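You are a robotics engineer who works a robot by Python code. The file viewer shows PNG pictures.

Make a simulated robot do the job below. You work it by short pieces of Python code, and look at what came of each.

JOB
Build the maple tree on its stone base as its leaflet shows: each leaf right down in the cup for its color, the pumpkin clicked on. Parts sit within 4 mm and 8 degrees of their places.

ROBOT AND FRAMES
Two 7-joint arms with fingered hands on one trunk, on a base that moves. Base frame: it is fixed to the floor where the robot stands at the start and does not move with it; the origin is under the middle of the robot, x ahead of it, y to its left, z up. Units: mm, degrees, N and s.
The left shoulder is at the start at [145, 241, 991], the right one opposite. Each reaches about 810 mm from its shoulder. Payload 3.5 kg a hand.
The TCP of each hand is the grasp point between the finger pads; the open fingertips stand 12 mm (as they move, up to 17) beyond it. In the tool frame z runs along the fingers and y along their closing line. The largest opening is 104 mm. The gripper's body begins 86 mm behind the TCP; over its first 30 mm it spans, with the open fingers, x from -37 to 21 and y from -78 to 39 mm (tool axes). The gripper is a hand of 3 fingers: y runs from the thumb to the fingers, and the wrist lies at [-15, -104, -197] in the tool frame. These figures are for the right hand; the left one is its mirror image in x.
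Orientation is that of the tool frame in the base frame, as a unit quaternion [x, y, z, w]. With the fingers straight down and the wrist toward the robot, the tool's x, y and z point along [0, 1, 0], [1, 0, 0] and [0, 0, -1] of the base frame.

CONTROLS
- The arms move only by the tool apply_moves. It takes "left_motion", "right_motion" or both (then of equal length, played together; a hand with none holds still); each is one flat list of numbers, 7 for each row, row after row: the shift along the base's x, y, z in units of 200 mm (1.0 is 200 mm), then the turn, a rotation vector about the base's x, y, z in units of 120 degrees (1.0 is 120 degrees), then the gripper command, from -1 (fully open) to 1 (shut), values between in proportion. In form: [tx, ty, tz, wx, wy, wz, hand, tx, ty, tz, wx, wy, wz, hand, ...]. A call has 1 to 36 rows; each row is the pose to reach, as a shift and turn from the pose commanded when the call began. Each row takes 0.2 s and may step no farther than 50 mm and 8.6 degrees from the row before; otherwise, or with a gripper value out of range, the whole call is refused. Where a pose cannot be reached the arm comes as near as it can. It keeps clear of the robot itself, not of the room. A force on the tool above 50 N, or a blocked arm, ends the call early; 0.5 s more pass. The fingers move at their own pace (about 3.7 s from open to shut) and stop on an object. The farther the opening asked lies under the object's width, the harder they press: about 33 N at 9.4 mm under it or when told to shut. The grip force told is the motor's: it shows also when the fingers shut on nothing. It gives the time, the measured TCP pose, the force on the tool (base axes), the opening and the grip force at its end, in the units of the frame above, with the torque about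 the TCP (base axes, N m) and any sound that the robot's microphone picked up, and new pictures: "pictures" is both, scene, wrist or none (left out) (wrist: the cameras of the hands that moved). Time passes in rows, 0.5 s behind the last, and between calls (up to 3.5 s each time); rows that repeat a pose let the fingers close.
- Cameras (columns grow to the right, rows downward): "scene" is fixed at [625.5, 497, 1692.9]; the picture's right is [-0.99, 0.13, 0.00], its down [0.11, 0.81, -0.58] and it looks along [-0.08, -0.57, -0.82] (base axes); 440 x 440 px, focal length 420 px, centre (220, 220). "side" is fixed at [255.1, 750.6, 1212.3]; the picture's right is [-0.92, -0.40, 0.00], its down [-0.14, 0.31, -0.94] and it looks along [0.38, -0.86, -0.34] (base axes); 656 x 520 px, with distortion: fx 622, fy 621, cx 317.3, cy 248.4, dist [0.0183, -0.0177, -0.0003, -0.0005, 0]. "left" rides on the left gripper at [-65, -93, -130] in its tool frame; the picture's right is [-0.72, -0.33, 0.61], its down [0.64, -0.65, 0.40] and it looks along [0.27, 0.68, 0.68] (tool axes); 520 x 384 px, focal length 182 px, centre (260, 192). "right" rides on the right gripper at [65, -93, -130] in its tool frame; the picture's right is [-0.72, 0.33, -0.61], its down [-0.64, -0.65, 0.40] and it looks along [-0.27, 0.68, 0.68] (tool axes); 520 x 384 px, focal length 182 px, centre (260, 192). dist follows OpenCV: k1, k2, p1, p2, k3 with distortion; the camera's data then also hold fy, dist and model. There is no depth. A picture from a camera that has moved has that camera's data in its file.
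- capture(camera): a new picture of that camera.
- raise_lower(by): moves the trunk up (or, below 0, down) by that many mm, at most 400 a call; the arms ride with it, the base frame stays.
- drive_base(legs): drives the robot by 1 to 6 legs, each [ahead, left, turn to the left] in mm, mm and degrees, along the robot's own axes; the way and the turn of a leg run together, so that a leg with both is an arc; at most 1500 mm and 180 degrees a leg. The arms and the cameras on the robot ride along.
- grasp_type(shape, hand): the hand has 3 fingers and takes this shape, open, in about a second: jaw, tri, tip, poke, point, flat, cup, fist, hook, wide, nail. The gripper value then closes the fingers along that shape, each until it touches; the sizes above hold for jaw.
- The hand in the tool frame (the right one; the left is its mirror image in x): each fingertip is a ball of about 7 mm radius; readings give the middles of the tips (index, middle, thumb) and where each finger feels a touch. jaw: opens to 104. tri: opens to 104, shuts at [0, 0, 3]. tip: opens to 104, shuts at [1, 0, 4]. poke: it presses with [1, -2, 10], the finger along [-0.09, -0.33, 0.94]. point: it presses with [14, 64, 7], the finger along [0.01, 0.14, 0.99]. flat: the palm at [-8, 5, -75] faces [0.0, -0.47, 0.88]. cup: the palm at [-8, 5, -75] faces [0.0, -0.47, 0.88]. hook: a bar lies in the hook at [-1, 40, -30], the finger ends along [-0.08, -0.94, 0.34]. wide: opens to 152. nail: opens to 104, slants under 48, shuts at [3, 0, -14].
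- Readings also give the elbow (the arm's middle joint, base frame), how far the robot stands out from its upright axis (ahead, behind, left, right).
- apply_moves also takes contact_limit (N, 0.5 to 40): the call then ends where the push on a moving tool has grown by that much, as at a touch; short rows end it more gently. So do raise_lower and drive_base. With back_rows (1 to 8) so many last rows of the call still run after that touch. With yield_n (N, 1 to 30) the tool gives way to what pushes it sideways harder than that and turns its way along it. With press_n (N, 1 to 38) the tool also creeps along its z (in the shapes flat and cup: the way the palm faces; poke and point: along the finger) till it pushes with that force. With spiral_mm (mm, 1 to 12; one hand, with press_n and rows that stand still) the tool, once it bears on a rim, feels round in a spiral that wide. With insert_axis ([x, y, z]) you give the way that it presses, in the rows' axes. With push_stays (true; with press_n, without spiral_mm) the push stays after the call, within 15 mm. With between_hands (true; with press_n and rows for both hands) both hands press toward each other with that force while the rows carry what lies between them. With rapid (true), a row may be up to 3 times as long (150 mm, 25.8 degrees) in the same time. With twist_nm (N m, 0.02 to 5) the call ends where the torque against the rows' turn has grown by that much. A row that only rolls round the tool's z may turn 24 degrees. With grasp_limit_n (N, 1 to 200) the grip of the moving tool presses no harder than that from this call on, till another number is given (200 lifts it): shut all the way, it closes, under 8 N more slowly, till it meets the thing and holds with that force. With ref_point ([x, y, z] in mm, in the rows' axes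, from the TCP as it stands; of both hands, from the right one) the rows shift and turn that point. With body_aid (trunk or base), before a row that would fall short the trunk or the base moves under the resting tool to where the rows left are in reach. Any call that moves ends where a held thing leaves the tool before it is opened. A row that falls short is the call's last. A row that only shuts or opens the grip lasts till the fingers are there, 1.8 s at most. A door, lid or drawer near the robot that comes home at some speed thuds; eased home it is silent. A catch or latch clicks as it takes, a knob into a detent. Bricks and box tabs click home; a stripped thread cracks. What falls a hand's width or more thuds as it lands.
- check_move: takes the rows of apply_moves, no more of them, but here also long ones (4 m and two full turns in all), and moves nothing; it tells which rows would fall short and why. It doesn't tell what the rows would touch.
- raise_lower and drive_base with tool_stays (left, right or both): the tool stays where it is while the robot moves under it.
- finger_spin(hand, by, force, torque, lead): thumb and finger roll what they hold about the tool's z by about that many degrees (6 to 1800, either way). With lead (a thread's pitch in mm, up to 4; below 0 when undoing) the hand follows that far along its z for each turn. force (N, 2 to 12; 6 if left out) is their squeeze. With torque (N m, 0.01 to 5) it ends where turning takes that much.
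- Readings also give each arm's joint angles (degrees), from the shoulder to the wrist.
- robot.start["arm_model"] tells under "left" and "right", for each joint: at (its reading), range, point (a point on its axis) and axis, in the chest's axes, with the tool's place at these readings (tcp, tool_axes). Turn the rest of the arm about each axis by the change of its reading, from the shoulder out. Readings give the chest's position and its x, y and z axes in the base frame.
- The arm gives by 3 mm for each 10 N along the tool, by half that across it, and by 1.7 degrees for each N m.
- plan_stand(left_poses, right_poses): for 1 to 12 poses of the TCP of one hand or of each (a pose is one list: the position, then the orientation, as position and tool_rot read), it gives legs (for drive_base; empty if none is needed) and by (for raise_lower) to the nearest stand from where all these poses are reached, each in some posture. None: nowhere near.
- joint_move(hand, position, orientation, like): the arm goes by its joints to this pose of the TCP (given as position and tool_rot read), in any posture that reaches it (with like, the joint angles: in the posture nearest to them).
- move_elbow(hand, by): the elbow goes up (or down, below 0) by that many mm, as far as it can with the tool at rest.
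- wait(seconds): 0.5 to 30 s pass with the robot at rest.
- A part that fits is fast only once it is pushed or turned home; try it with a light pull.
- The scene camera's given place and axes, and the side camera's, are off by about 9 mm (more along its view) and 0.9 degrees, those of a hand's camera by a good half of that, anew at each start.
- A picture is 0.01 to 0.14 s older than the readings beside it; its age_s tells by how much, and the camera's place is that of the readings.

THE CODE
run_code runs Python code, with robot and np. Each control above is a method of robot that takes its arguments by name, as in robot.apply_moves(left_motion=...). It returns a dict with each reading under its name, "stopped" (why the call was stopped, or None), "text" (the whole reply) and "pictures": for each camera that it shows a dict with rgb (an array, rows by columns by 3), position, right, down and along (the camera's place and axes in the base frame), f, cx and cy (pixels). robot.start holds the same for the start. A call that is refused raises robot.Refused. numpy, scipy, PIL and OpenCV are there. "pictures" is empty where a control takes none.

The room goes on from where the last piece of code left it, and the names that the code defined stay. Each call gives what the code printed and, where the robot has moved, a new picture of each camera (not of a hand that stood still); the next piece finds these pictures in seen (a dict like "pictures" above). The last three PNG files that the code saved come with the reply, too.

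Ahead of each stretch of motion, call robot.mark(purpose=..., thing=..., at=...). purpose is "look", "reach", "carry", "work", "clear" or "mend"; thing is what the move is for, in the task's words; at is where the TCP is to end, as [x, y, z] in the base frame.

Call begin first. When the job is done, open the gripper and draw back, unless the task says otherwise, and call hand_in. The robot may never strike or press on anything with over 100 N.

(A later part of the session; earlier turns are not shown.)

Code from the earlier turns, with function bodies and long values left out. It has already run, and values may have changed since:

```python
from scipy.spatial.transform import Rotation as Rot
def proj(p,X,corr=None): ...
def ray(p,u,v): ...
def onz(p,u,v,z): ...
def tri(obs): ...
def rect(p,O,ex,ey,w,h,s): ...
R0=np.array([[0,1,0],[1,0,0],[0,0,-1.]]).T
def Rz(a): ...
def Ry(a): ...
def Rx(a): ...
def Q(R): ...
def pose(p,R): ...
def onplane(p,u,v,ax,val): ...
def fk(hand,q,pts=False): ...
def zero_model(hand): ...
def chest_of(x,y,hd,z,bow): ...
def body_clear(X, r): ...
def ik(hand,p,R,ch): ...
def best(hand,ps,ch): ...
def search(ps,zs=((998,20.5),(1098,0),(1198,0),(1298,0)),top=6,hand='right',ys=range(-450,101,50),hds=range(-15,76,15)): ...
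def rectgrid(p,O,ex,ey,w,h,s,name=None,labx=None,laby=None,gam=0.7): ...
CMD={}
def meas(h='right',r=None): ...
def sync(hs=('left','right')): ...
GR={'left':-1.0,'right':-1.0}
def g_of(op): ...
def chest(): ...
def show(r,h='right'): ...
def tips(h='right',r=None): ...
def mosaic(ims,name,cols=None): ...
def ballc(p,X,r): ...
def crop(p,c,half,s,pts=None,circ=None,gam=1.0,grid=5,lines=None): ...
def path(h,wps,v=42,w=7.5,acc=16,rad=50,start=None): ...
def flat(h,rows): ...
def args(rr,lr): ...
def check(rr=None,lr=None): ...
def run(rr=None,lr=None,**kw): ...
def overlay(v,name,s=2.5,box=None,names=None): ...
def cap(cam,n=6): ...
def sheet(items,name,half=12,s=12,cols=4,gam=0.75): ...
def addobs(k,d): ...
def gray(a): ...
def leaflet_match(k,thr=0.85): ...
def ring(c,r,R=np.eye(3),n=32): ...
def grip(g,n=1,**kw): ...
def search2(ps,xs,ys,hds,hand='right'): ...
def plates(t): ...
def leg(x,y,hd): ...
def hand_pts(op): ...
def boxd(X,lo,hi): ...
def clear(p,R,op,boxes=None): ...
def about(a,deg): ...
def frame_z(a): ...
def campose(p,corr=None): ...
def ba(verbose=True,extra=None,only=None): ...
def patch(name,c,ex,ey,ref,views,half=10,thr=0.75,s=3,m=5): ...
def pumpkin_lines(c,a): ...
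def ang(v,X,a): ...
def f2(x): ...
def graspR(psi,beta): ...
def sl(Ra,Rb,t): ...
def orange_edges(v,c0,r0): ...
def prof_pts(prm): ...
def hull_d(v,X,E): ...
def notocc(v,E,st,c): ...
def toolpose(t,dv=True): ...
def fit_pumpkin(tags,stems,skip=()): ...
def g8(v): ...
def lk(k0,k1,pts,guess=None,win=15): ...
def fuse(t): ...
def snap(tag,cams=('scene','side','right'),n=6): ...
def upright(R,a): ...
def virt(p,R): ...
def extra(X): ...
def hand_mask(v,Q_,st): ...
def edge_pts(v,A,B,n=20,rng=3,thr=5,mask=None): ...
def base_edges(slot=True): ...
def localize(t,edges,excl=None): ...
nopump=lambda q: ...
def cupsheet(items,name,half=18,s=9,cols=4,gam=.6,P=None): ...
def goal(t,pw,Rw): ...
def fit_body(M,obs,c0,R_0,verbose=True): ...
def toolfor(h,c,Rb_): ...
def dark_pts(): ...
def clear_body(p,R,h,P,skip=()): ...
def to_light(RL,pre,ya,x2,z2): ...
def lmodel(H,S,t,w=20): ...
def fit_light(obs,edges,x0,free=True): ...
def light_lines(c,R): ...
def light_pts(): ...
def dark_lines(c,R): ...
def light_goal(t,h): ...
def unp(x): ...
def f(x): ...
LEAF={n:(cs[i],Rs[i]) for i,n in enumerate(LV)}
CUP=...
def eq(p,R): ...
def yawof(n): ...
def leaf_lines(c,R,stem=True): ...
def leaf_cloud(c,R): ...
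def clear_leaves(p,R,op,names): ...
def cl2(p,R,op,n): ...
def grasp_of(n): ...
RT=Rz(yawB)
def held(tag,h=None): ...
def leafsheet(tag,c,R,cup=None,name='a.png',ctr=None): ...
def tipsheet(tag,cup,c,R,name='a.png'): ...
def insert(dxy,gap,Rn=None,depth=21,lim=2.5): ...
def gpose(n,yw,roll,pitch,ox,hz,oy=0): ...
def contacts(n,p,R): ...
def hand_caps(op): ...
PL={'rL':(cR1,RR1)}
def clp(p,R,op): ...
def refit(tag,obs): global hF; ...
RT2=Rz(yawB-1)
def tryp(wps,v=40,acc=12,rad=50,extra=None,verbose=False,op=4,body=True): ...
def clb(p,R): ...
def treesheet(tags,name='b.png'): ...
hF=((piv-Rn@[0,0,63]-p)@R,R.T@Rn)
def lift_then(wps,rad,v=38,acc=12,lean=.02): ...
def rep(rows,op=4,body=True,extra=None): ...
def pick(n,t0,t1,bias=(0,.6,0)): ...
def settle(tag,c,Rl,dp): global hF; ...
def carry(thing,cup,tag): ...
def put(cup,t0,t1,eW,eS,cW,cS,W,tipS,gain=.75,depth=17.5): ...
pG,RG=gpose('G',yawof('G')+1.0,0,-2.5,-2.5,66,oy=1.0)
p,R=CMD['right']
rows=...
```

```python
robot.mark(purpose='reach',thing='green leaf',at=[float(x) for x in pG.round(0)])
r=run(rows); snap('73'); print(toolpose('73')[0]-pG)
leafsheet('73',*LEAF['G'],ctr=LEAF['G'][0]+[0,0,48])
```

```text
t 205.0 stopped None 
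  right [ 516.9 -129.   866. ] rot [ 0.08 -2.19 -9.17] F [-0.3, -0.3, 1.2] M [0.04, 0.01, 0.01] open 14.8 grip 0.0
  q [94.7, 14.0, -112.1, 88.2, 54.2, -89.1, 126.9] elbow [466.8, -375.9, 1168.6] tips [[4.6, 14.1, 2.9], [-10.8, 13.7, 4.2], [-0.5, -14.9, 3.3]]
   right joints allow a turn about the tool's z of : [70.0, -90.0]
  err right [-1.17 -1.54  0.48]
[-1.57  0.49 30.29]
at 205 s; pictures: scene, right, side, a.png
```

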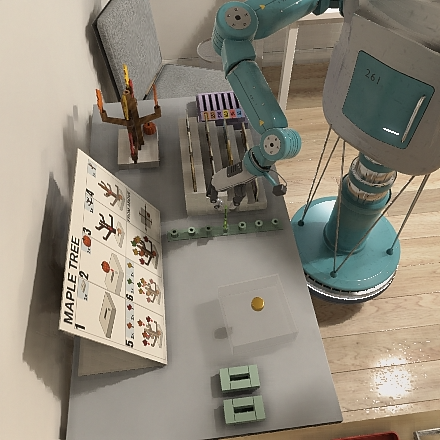

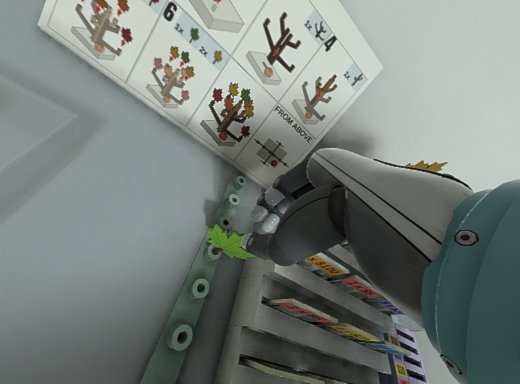

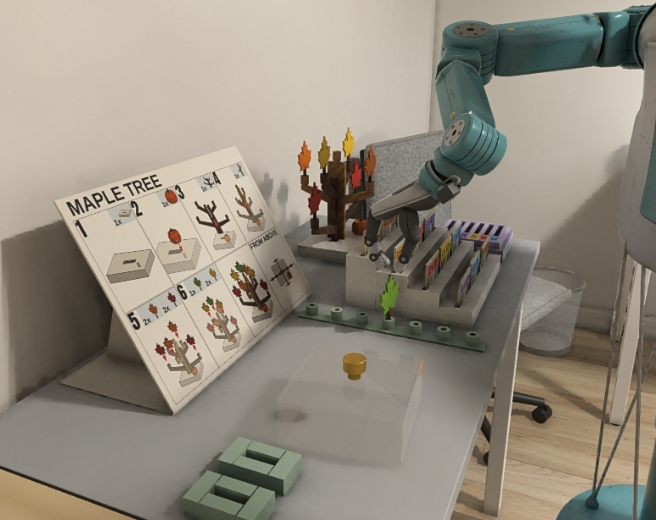

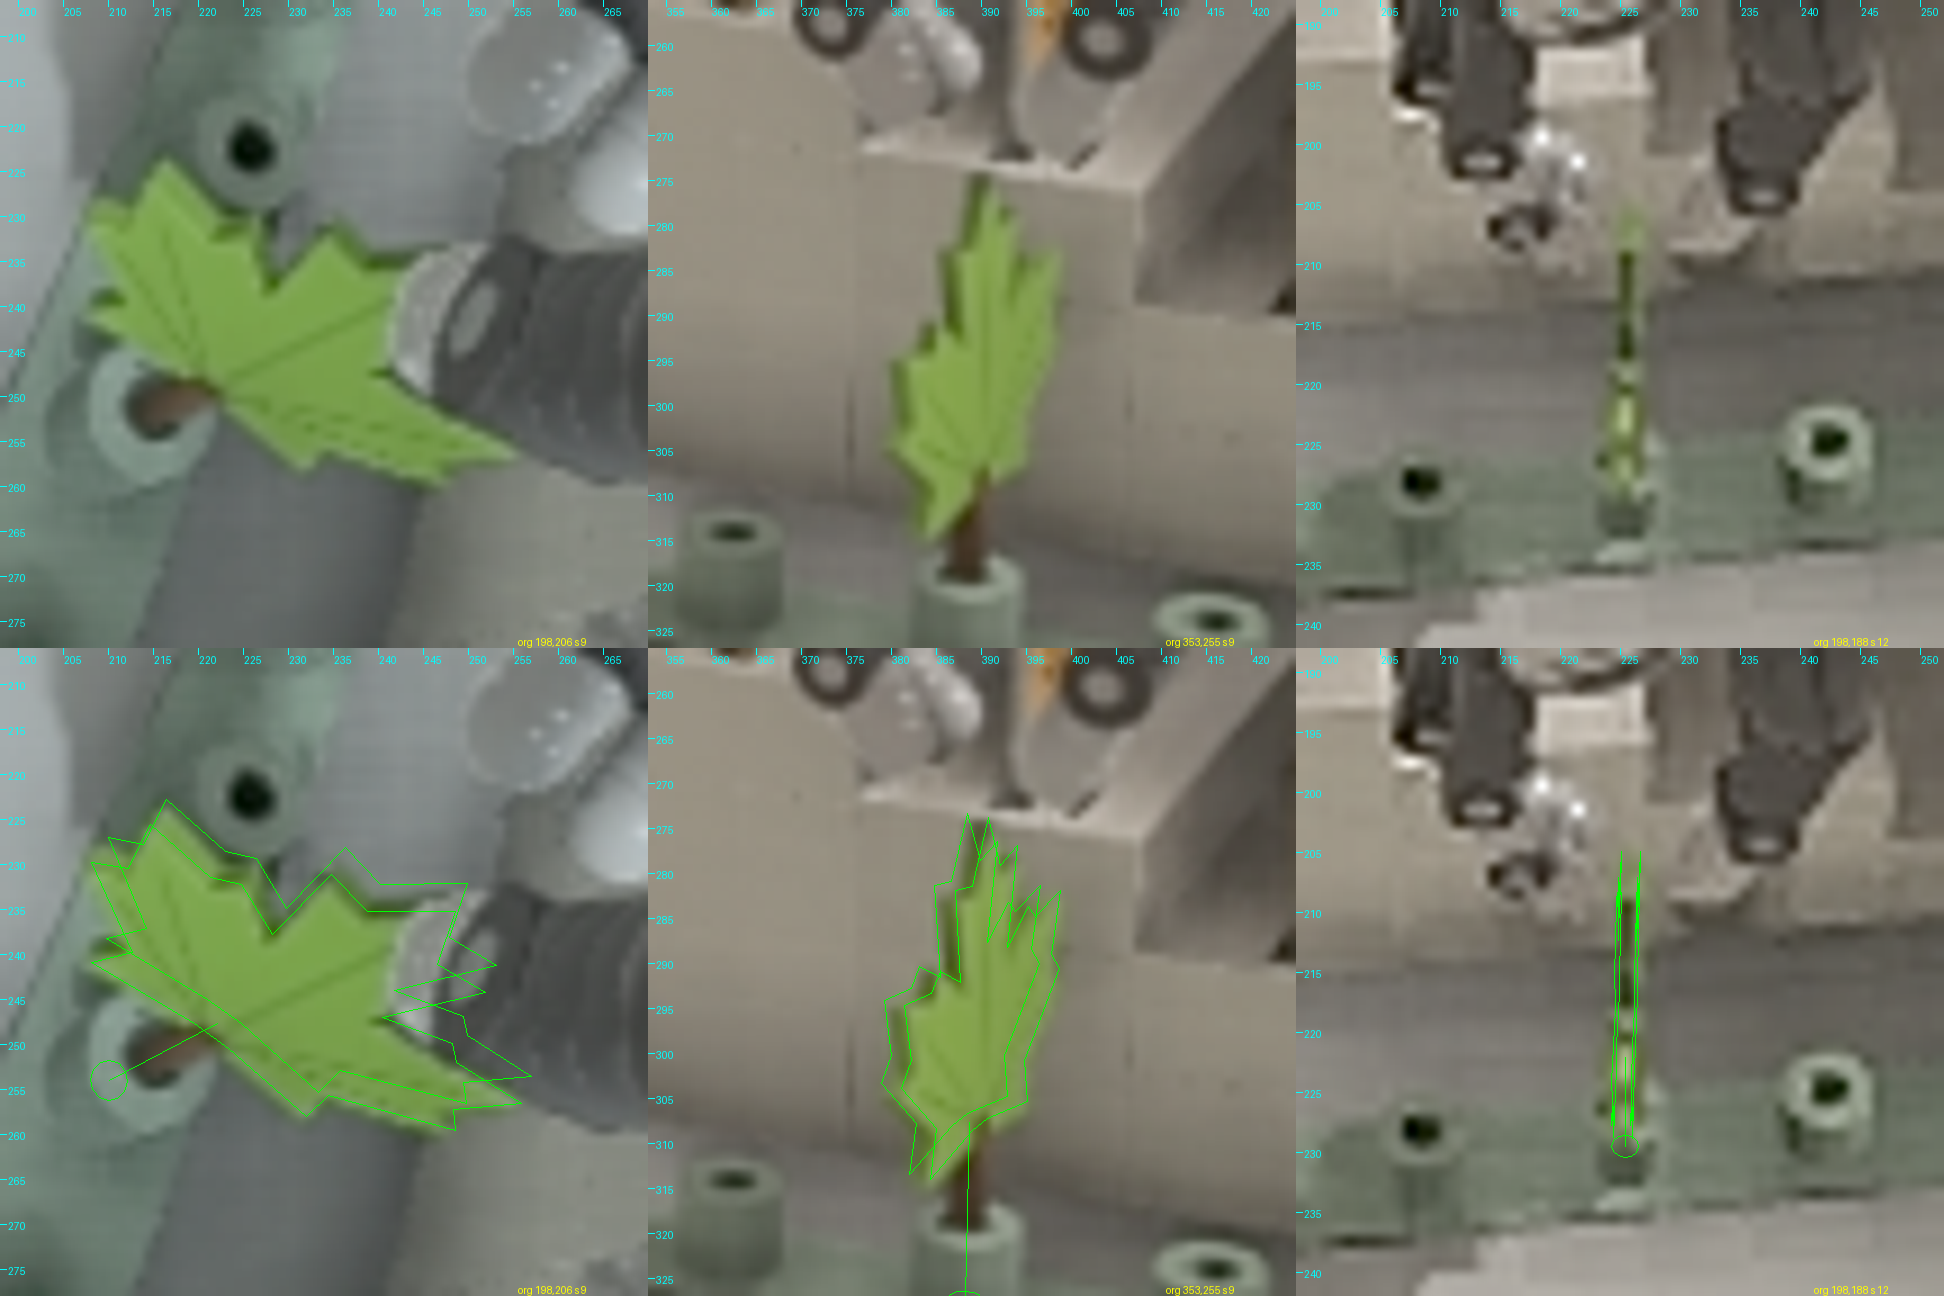

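```python
pick('G','73','74',bias=(-.9,.8,-.4))
```

```text
t 206.2 stopped None 
  right [ 520.  -128.9  835.3] rot [ 0.08 -2.19 -9.17] F [-0.3, 0.1, -0.4] M [0.01, -0.04, -0.03] open 14.8 grip 0.0
  q [90.9, 12.9, -113.2, 84.5, 51.3, -86.6, 127.3] elbow [460.3, -372.8, 1147.1] tips [[4.6, 14.1, 2.9], [-10.8, 13.7, 4.2], [-0.5, -14.9, 3.3]]
   right joints allow a turn about the tool's z of : [70.0, -90.0]
  err right [ 1.26 -1.74  0.32]
[ 1.93  0.06 -0.22]
[ 1.01 -0.3  -0.71] [2.1, 2.2, 7.1]
at 206 s; pictures: scene, right, side, a.png
```

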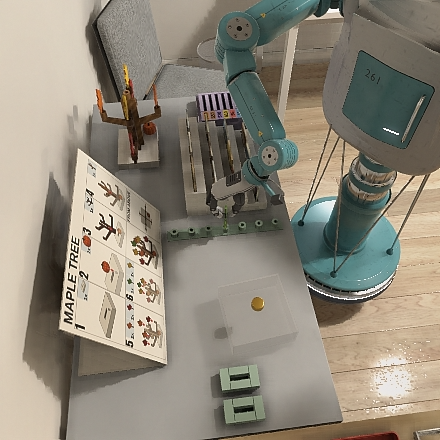

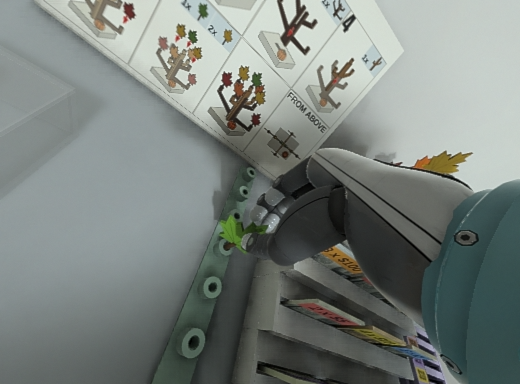

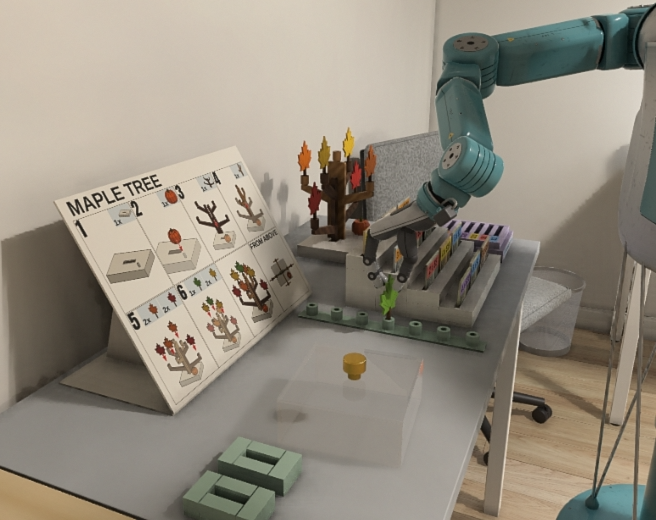

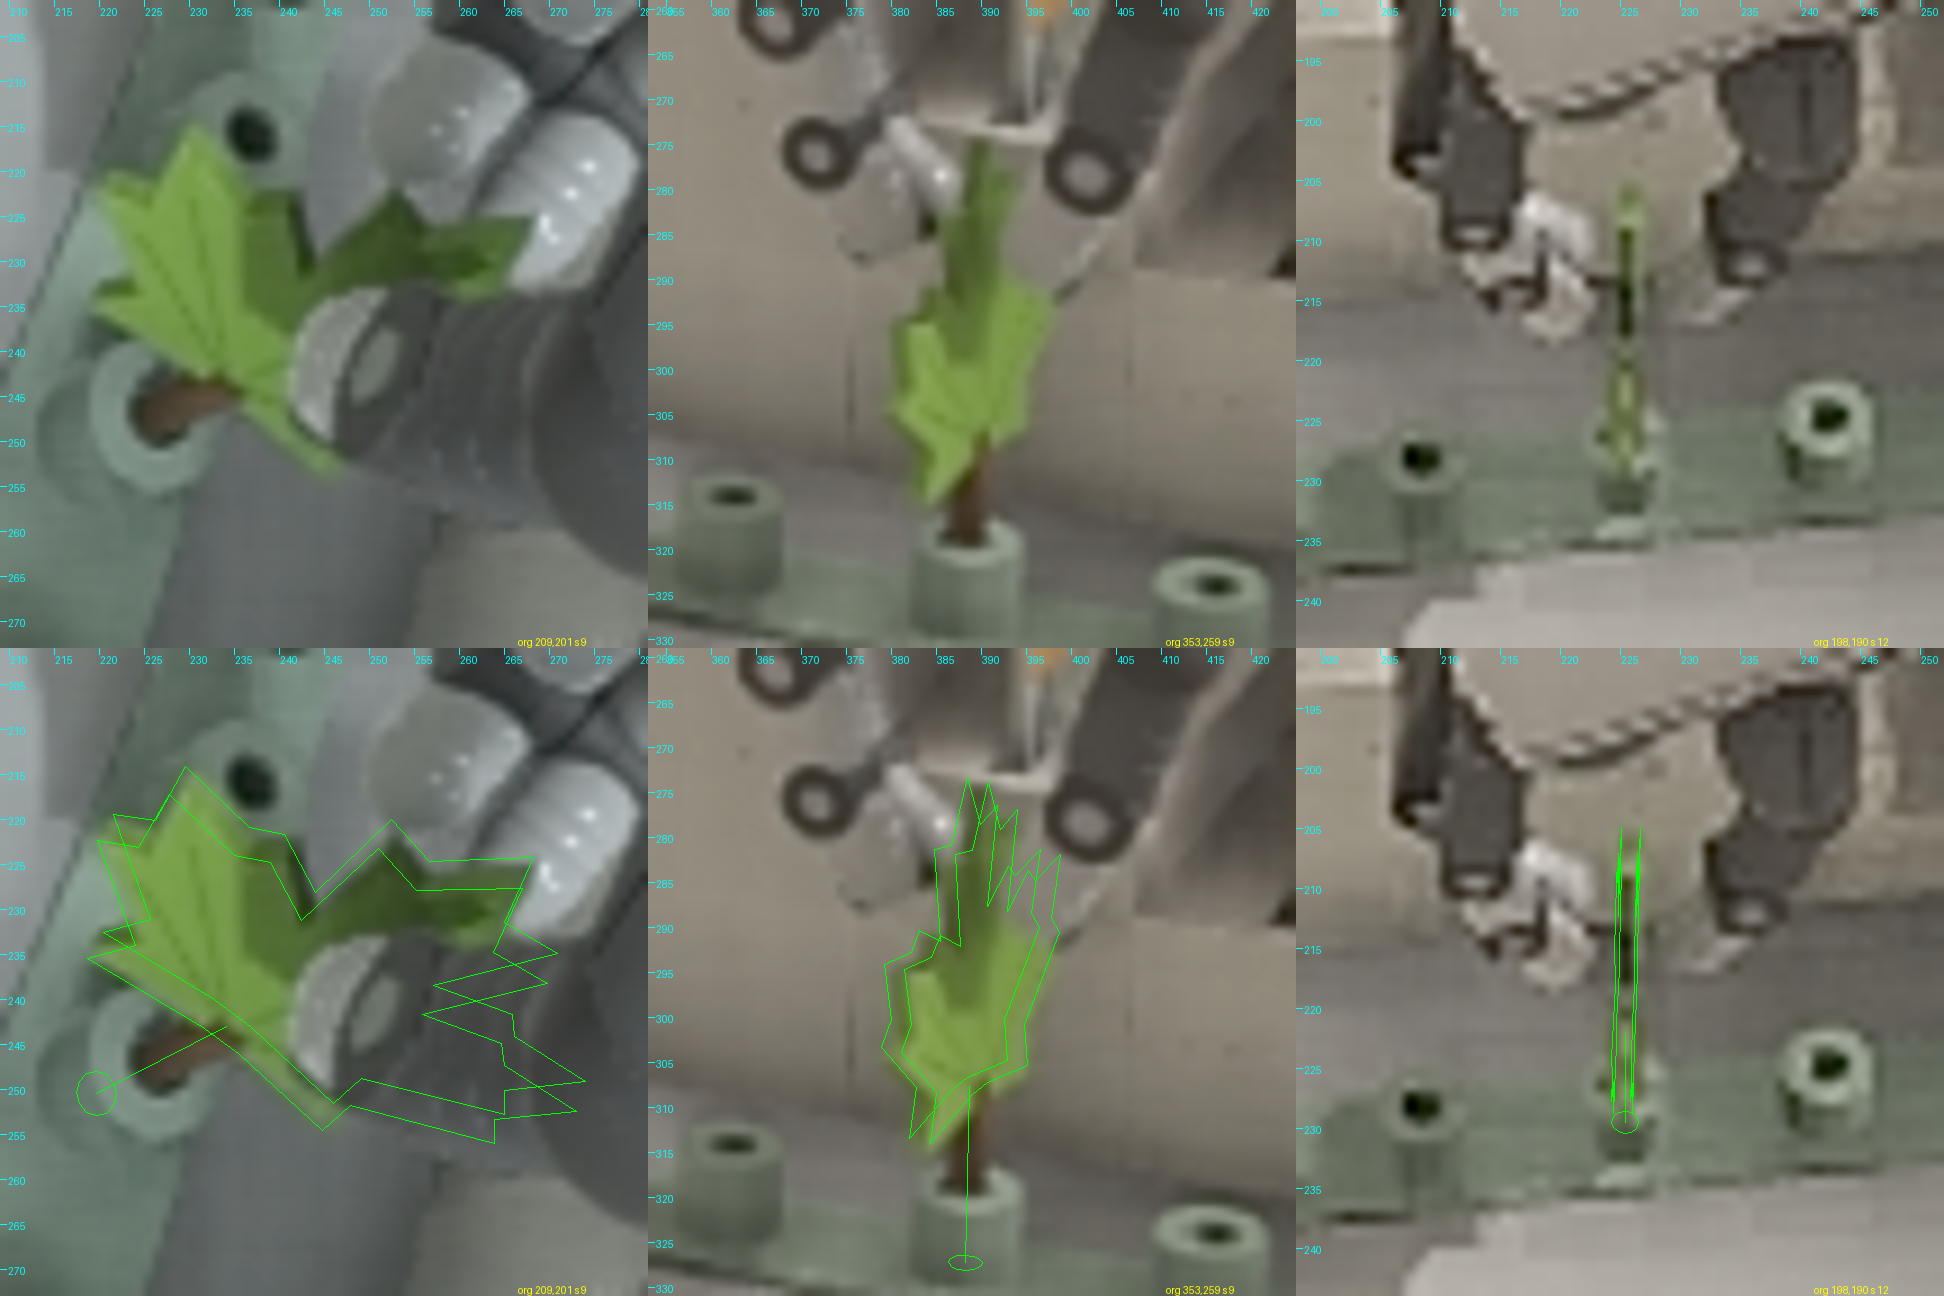

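```python
grip(1.0,2,grasp_limit_n=8); snap('75'); leafsheet('75',*LEAF['G'],ctr=LEAF['G'][0]+[0,0,42])
```

```text
t 207.6 stopped None 
  right [ 519.8 -128.8  835.4] rot [ 0.08 -2.19 -9.17] F [0.7, -0.6, 1.0] M [0.0, 0.03, -0.01] open 2.2 grip 7.8
  q [90.9, 12.9, -113.2, 84.5, 51.3, -86.6, 127.3] elbow [460.3, -372.8, 1147.1] tips [[5.7, 6.7, 4.1], [-11.6, 6.6, 4.0], [0.4, -8.4, 1.8]]
   left_mean force : [-0.19, -0.07, 0.04]
   right_mean force : [0.19, -0.24, -0.04]
   right_touch : [[7.1, 1.6, 3.6], [-9.6, 0.9, 4.6], [-0.6, -1.2, 3.1]]
   right joints allow a turn about the tool's z of : [70.0, -90.0]
  err right [ 1.06 -1.64  0.42]
at 208 s; pictures: scene, right, side, a.png
```

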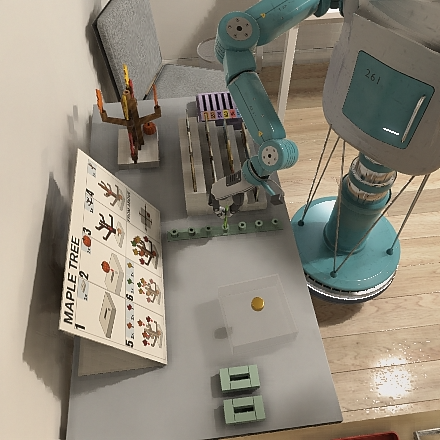

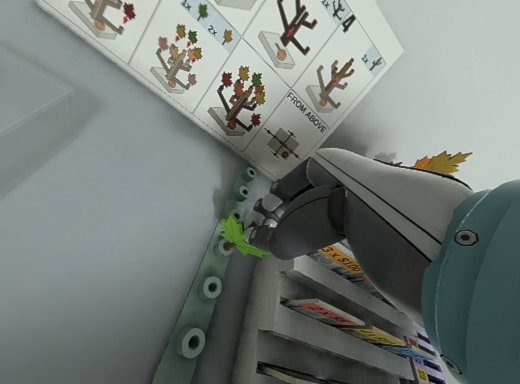

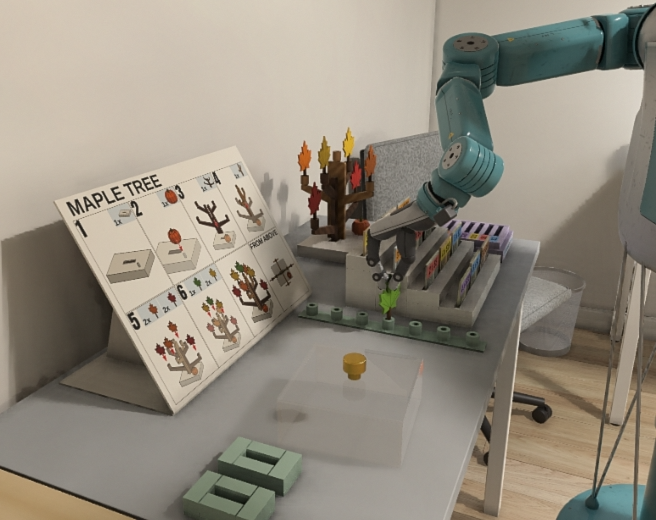

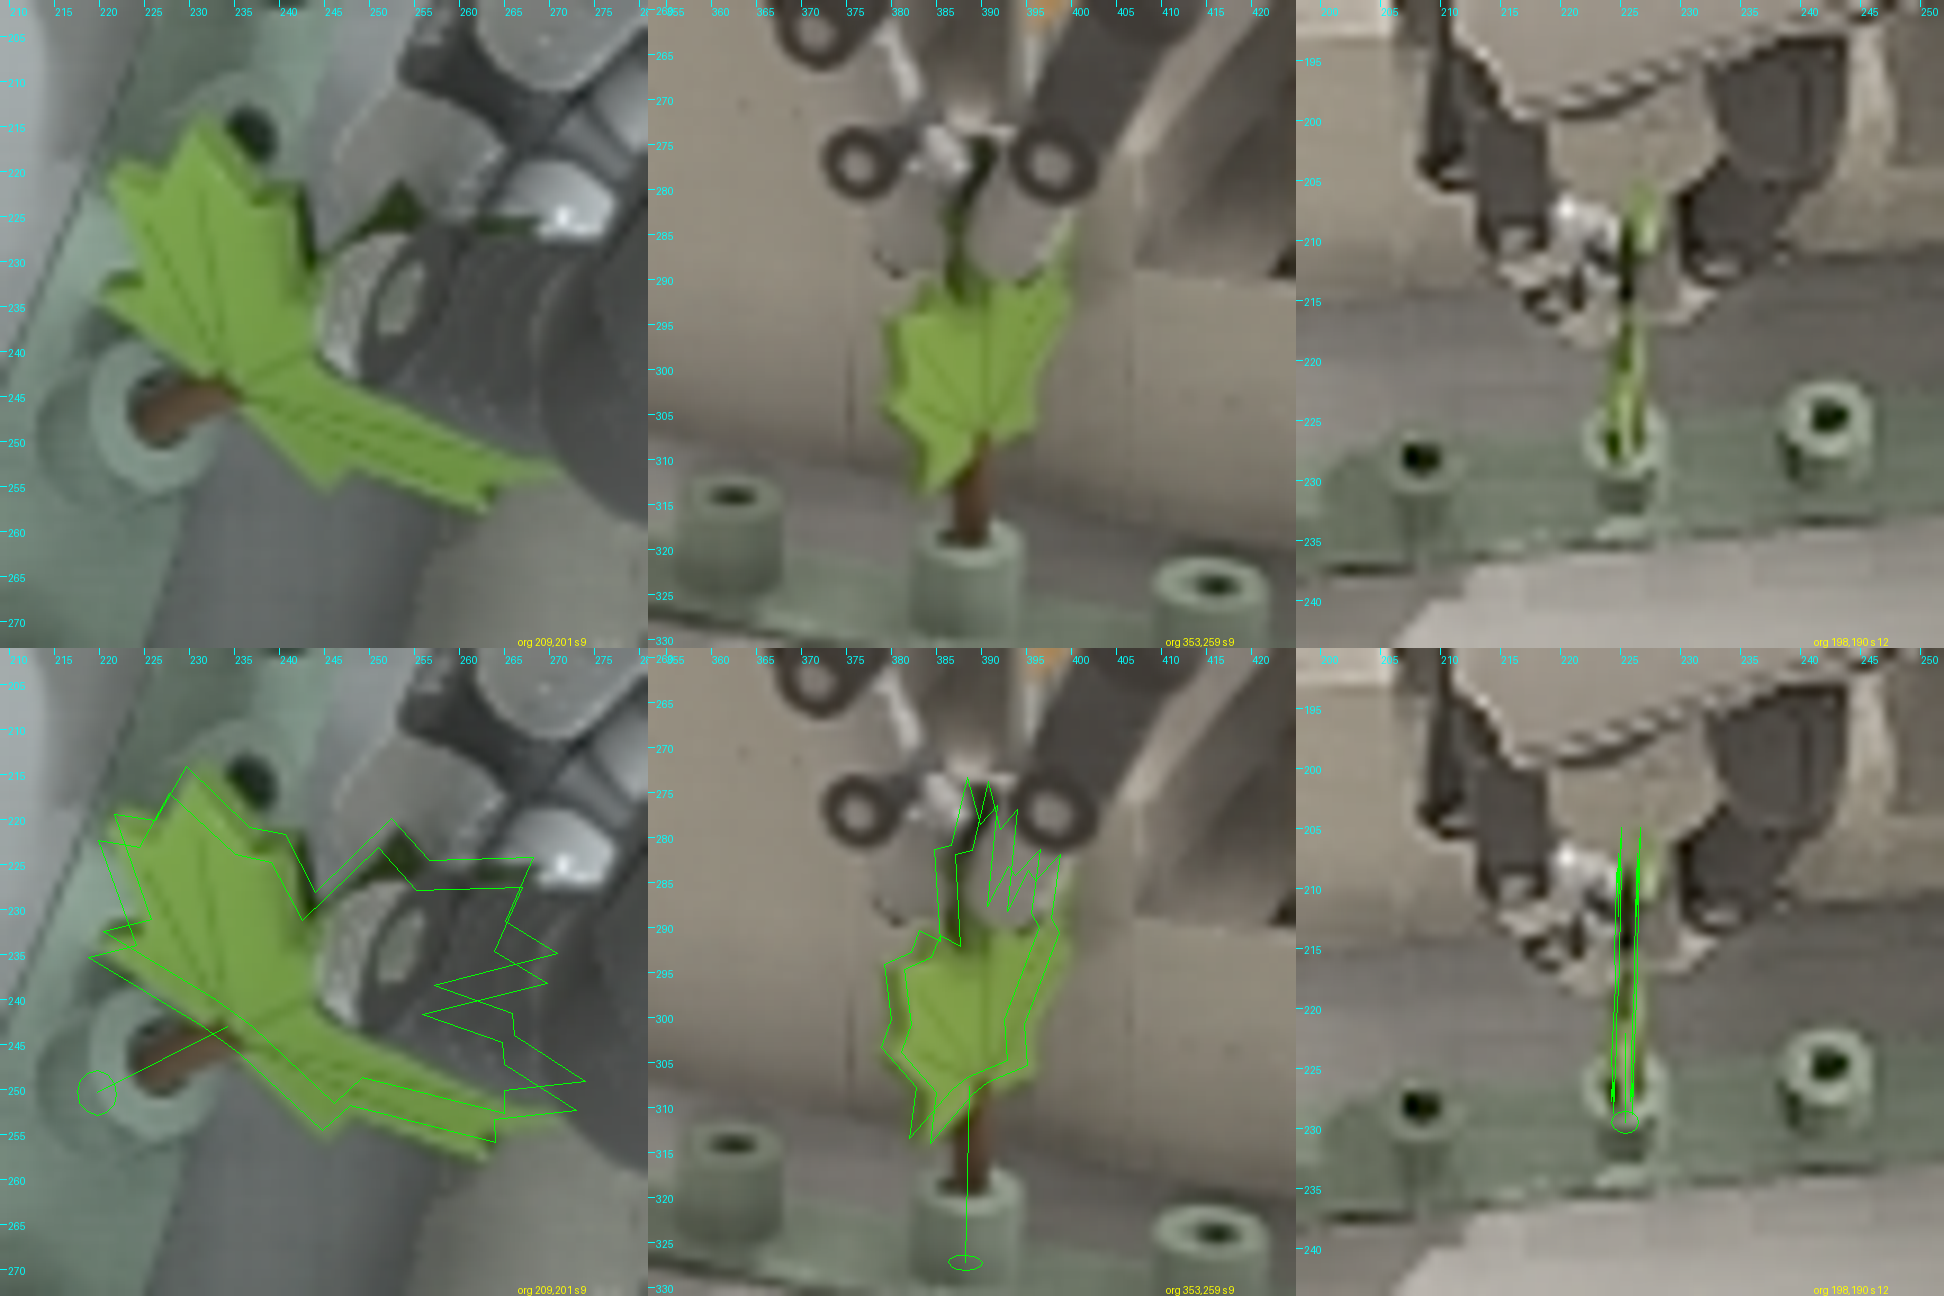

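```python
c,Rl=refit('75',{'right':{'A':(230.2,215.8),'B':(220.5,221.4),'C':(219.5,234.2),'A2':(272.2,254.2),'B2':(262.8,258.3),'C2':(245.0,255.4),'o':(226.2,247.3)},'side':{'tip':(390.3,273.9),'o':(388.7,318.8)}})
settle('75',c,Rl,0.2)
pH,RH=toolfor(hF,CUP['g']+[0,0,15+7],RT2); print(pH,Rot.from_matrix(RH@R0.T).as_euler('ZYX',degrees=True))
p,R=CMD['right']
rows=lift_then([(p+[1,0,130],R,None),((650,-320,1085),sl(R,RH,.7),None),(pH+[-4,2,52],RH,None),(pH+[0,.8,0],RH,None)],rad=[45,80,28],lean=0.0)
rep(rows+[(pH-[0,0,26],RH,1.0)])
```

```text
body [ 517.93 -132.43  769.53] euler zyx [-14.17  -0.58  -0.46] res [-1.2  0.1  0.4 -0.3  0.2  0.1  0.3  0.4  0.4 -0.4 -0.4  0.1 -0.3  0.1 -0.1  0.  -0.3  0. ]
[ 739.4  -459.23 1058.02] [ 3.17 -1.8   0.78]
[ 519. -127.  838.] (-7.7, 'leaves', 4) (239.7, 'rL') ((-6.0, 'leaves'), (280.8, 'rL'))
[ 519. -127.  844.] (-7.5, 'leaves', 6) (239.3, 'rL') ((-6.0, 'leaves'), (279.5, 'rL'))
[ 519. -127.  852.] (-7.5, 'leaves', 6) (239.0, 'rL') ((-6.0, 'leaves'), (277.9, 'rL'))
[ 519. -127.  863.] (2.9, 'leaves', 3) (239.1, 'rL') ((-6.0, 'leaves'), (276.0, 'rL'))
[ 519. -127.  882.] (22.2, 'leaves', 3) (239.2, 'rL') ((-6.0, 'leaves'), (273.7, 'rL'))
[ 519. -127.  913.] (52.6, 'leaves', 3) (242.0, 'rL') ((-6.0, 'leaves'), (272.4, 'rL'))
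[ 523. -132.  950.] (86.8, 'note3', 3) (245.1, 'rL') ((13.8, 'leaves'), (267.8, 'rL'))
[ 536. -151.  979.] (93.5, 'note3', 3) (234.6, 'rL') ((42.8, 'leaves'), (249.3, 'rL'))
[ 554. -178.  997.] (99.6, 'note3', 3) (215.6, 'rL') ((35.8, 'note3'), (222.0, 'rL'))
[ 573. -206. 1014.] (115.1, 'note3', 3) (190.6, 'yL') ((39.9, 'note3'), (195.3, 'rL'))
[ 592. -234. 1032.] (132.7, 'note3', 6) (166.1, 'yL') ((56.6, 'note3'), (169.3, 'rL'))
[ 611. -262. 1049.] (150.5, 'note3', 6) (146.7, 'yL') ((76.7, 'note3'), (148.1, 'rL'))
[ 630. -290. 1065.] (168.3, 'dtop', 3) (130.3, 'yL') ((98.1, 'note3'), (125.0, 'yL'))
[ 649. -320. 1078.] (156.9, 'dtop', 3) (111.5, 'yL') ((113.1, 'dtop'), (97.7, 'yL'))
[ 669. -351. 1089.] (143.1, 'ltop', 3) (92.2, 'yL') ((93.3, 'dtop'), (71.9, 'yL'))
[ 689. -382. 1096.] (129.0, 'ltop', 3) (81.5, 'yL') ((79.4, 'ltop'), (49.0, 'yL'))
[ 708. -414. 1102.] (122.7, 'ltop', 3) (81.2, 'yL') ((56.0, 'ltop'), (34.0, 'yL'))
[ 728. -445. 1106.] (123.3, 'ltop', 3) (91.0, 'yL') ((47.8, 'ltop'), (41.8, 'yL'))
[ 737. -458. 1083.] (100.4, 'ltop', 3) (78.5, 'yL') ((24.7, 'ltop'), (35.4, 'yL'))
[ 739. -458. 1064.] (82.1, 'ltop', 3) (64.4, 'yL') ((6.4, 'ltop'), (29.7, 'yL'))
[ 739. -458. 1058.] (75.7, 'ltop', 3) (59.8, 'yL') ((-0.0, 'ltop'), (24.7, 'yL'))
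[ 739. -459. 1032.] (49.7, 'ltop', 3) (40.5, 'yL') ((-6.0, 'ltop'), (10.2, 'yR'))
22 every row is in reach
at 208 s; pictures: scene, side
```

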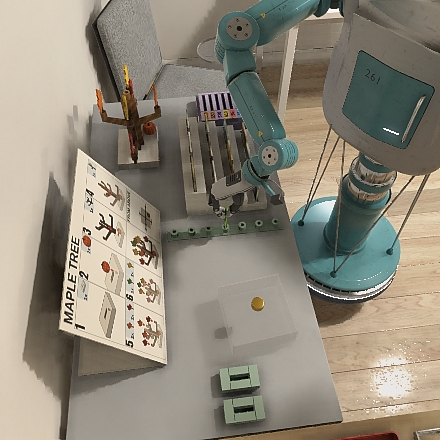

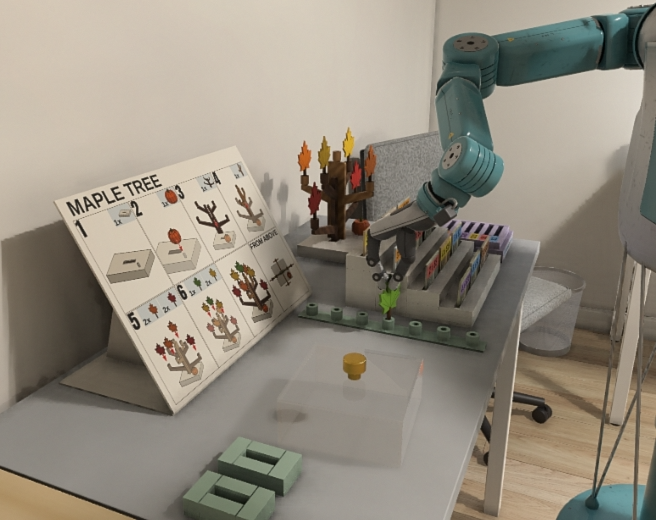

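```python
carry('green leaf','g','76')
```

```text
t 212.3 stopped None 
  right [ 740.  -459.6 1058.2] rot [ 0.89 -2.03  3.  ] F [0.9, 0.2, -0.3] M [0.0, 0.04, 0.0] open 1.5 grip 8.3
  q [119.9, 75.8, -106.0, 94.0, 65.4, -69.9, 54.3] elbow [435.6, -687.8, 1223.3] tips [[5.7, 6.7, 4.1], [-10.9, 4.8, 4.2], [0.4, -8.4, 1.8]]
   right_touch : [[6.9, 2.2, 3.3], [-9.9, -0.5, 3.2], [-1.1, -2.7, 2.7]]
   right joints allow a turn about the tool's z of : [110.0, -100.0]
  err right [ 0.6  -1.17  0.18]
[ 0.31 -0.22  6.56] [-1.85 -0.18  0.07]
right cup [217.2 251.8] end [219.8 250.5]
side cup [337.  151.5] end [337.  148.4]
scene cup [126.6  92.2] end [126.   90.2]
at 212 s; pictures: scene, right, side, a.png, b.png
```

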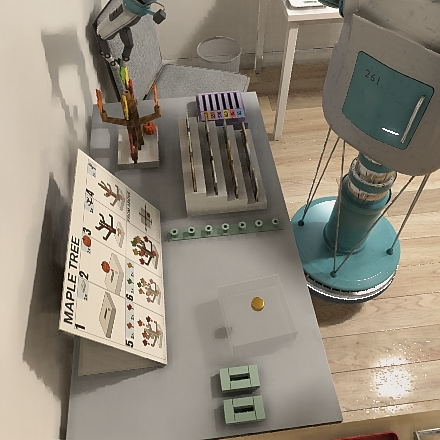

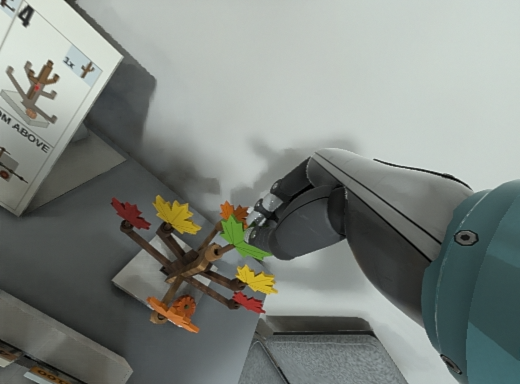

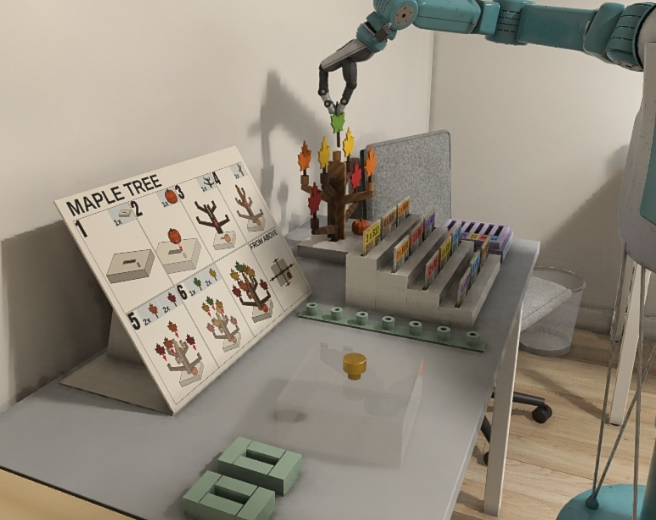

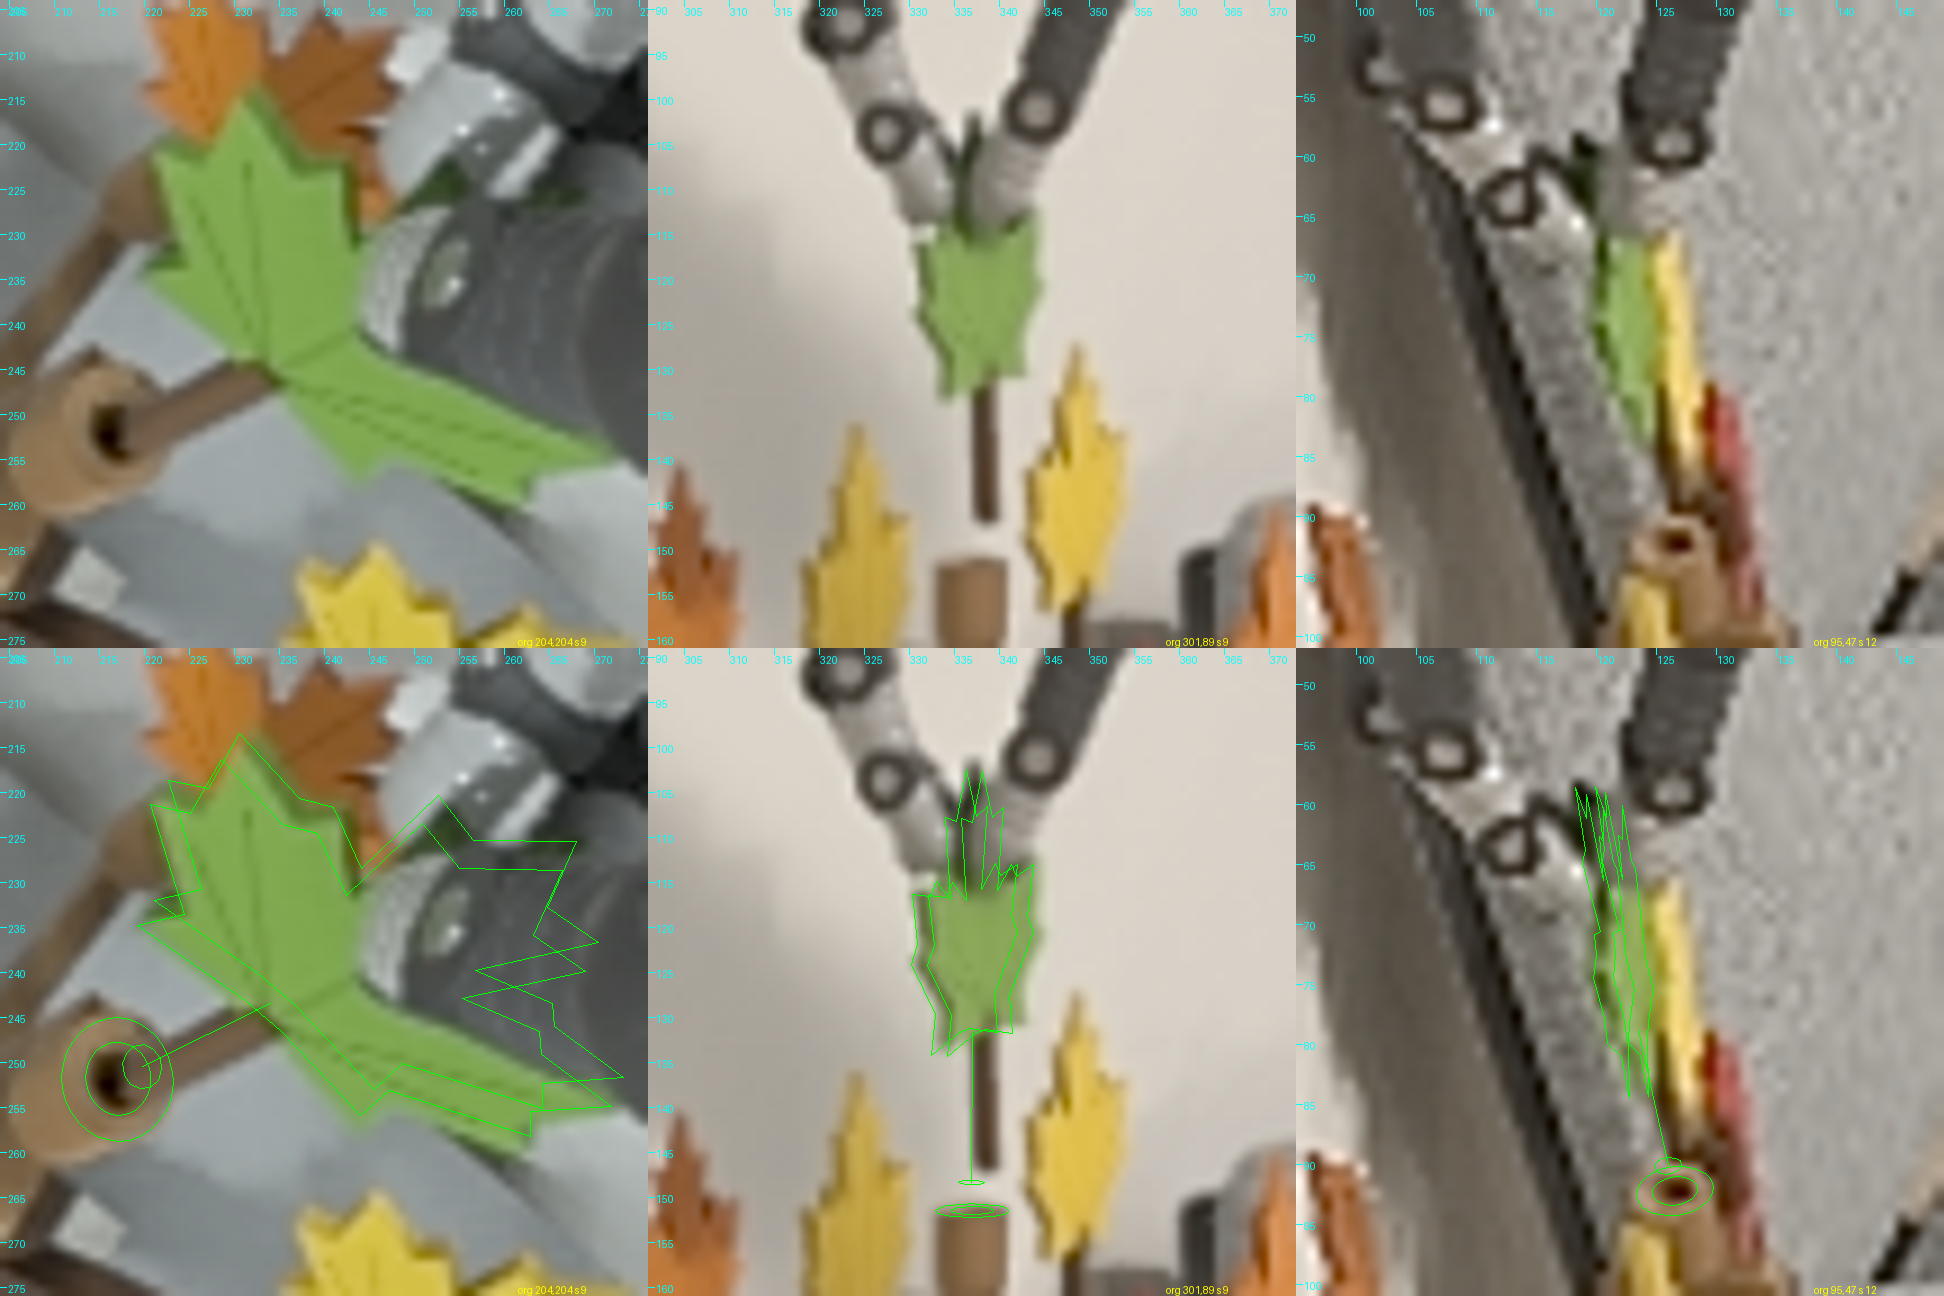

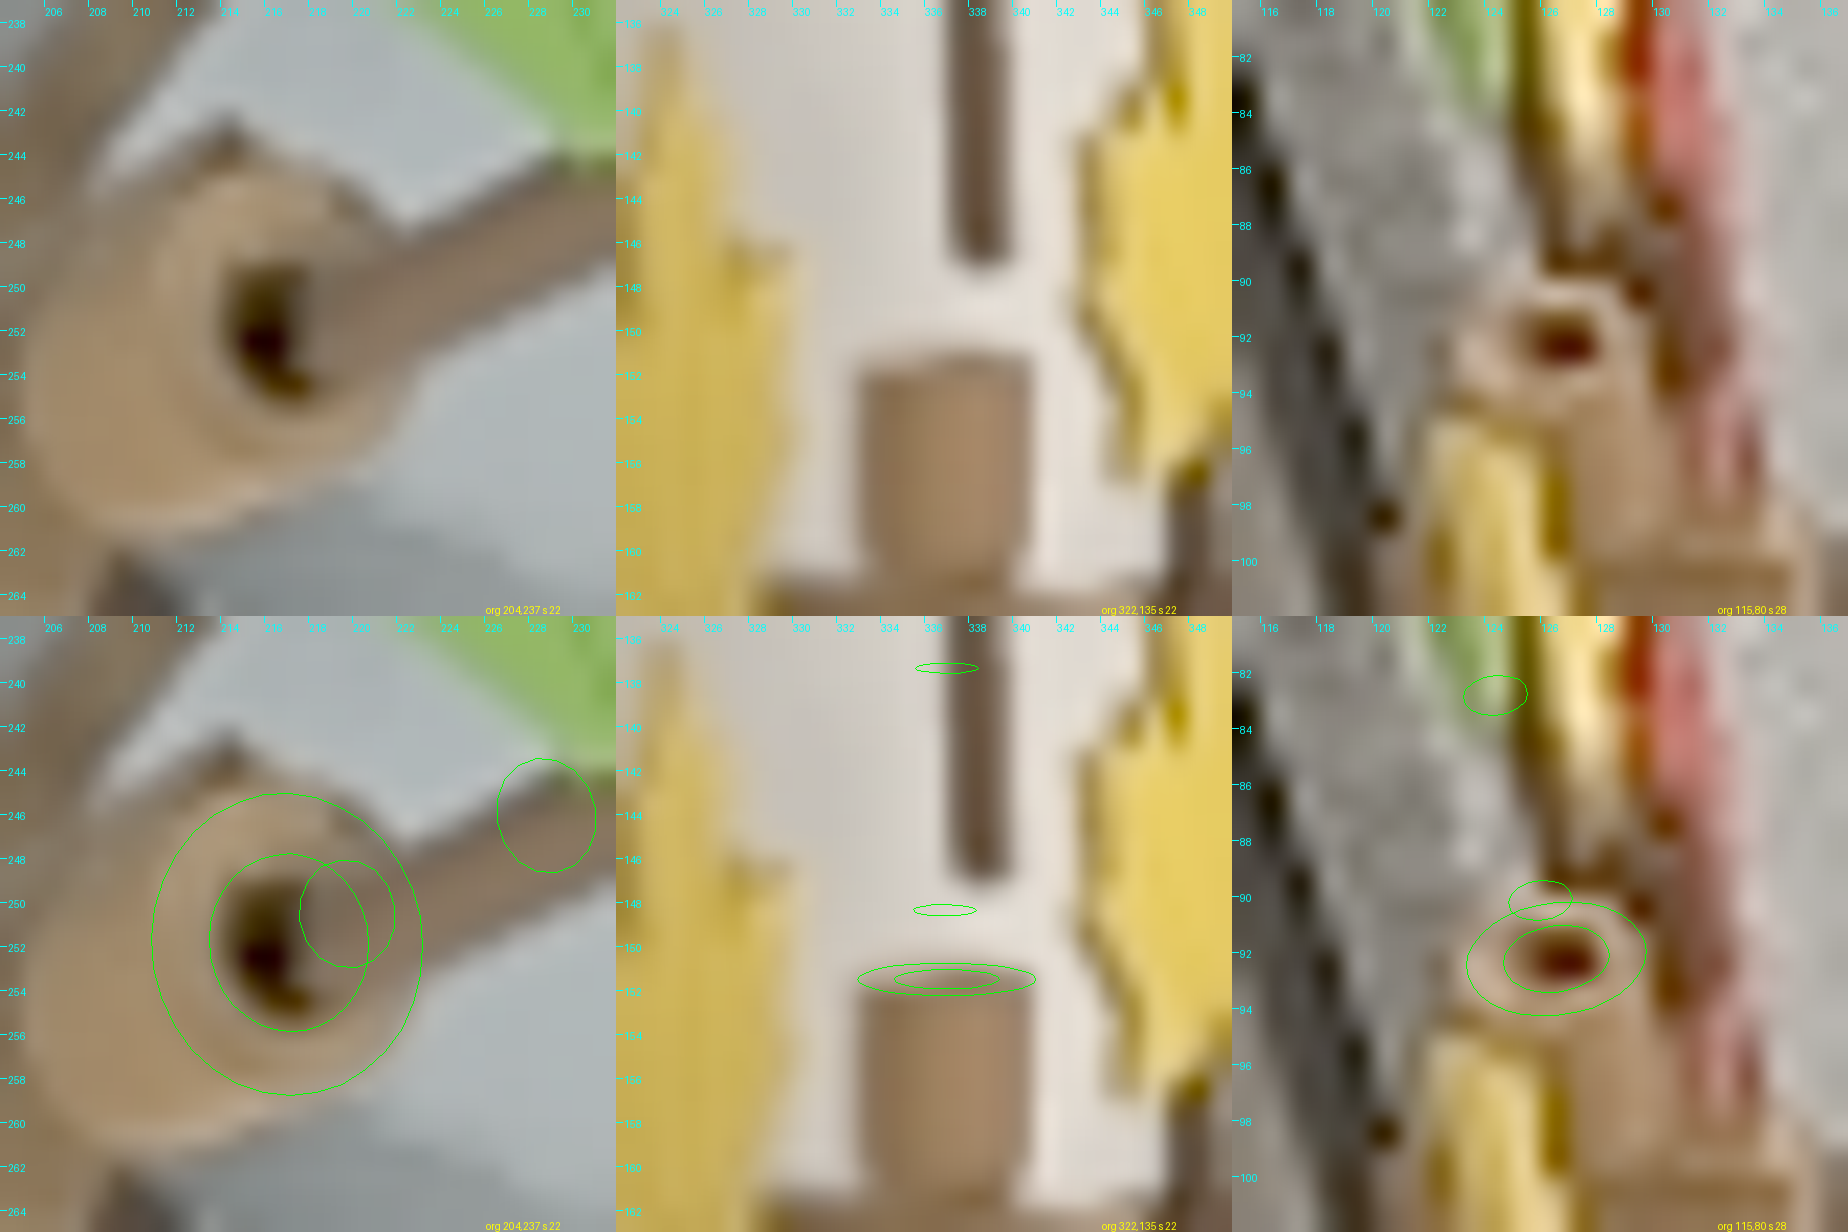

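```python
e_=tri({'right76':(219.7,252.0),'side76':(338.55,146.8)}); c_=tri({'right76':(217.1,251.7),'side76':(337.0,151.5)}); d=e_-c_; print(e_,c_,d)
c,Rl=refit('76',{'right':{'end':(219.5,252.1),'A':(231.0,216.2),'B':(220.8,221.6),'C':(219.4,235.4),'A2':(272.2,255.6),'B2':(262.4,260.3),'C2':(244.4,257.8)},'side':{'tip':(337.3,101.2),'end':(338.55,146.8)}})
leafsheet('76',c,Rl,'g',ctr=c+[0,0,33])
```

```text
[ 735.38 -462.17  980.14] [ 738.55 -461.92  970.03] [-3.17 -0.25 10.11]
body [ 735.69 -462.2   994.02] euler zyx [-3.34  1.28  0.22] res [-0.3  0.2 -1.3 -0.3  0.4 -0.2  0.  -0.   0.7  0.7  0.9 -0.3 -0.2 -0.2  0.6  0.4 -0.1  0.5]
end tri [ 735.22 -462.    980.15] fit [ 735.36 -462.12  979.02]
at 212 s; pictures: a.png
```

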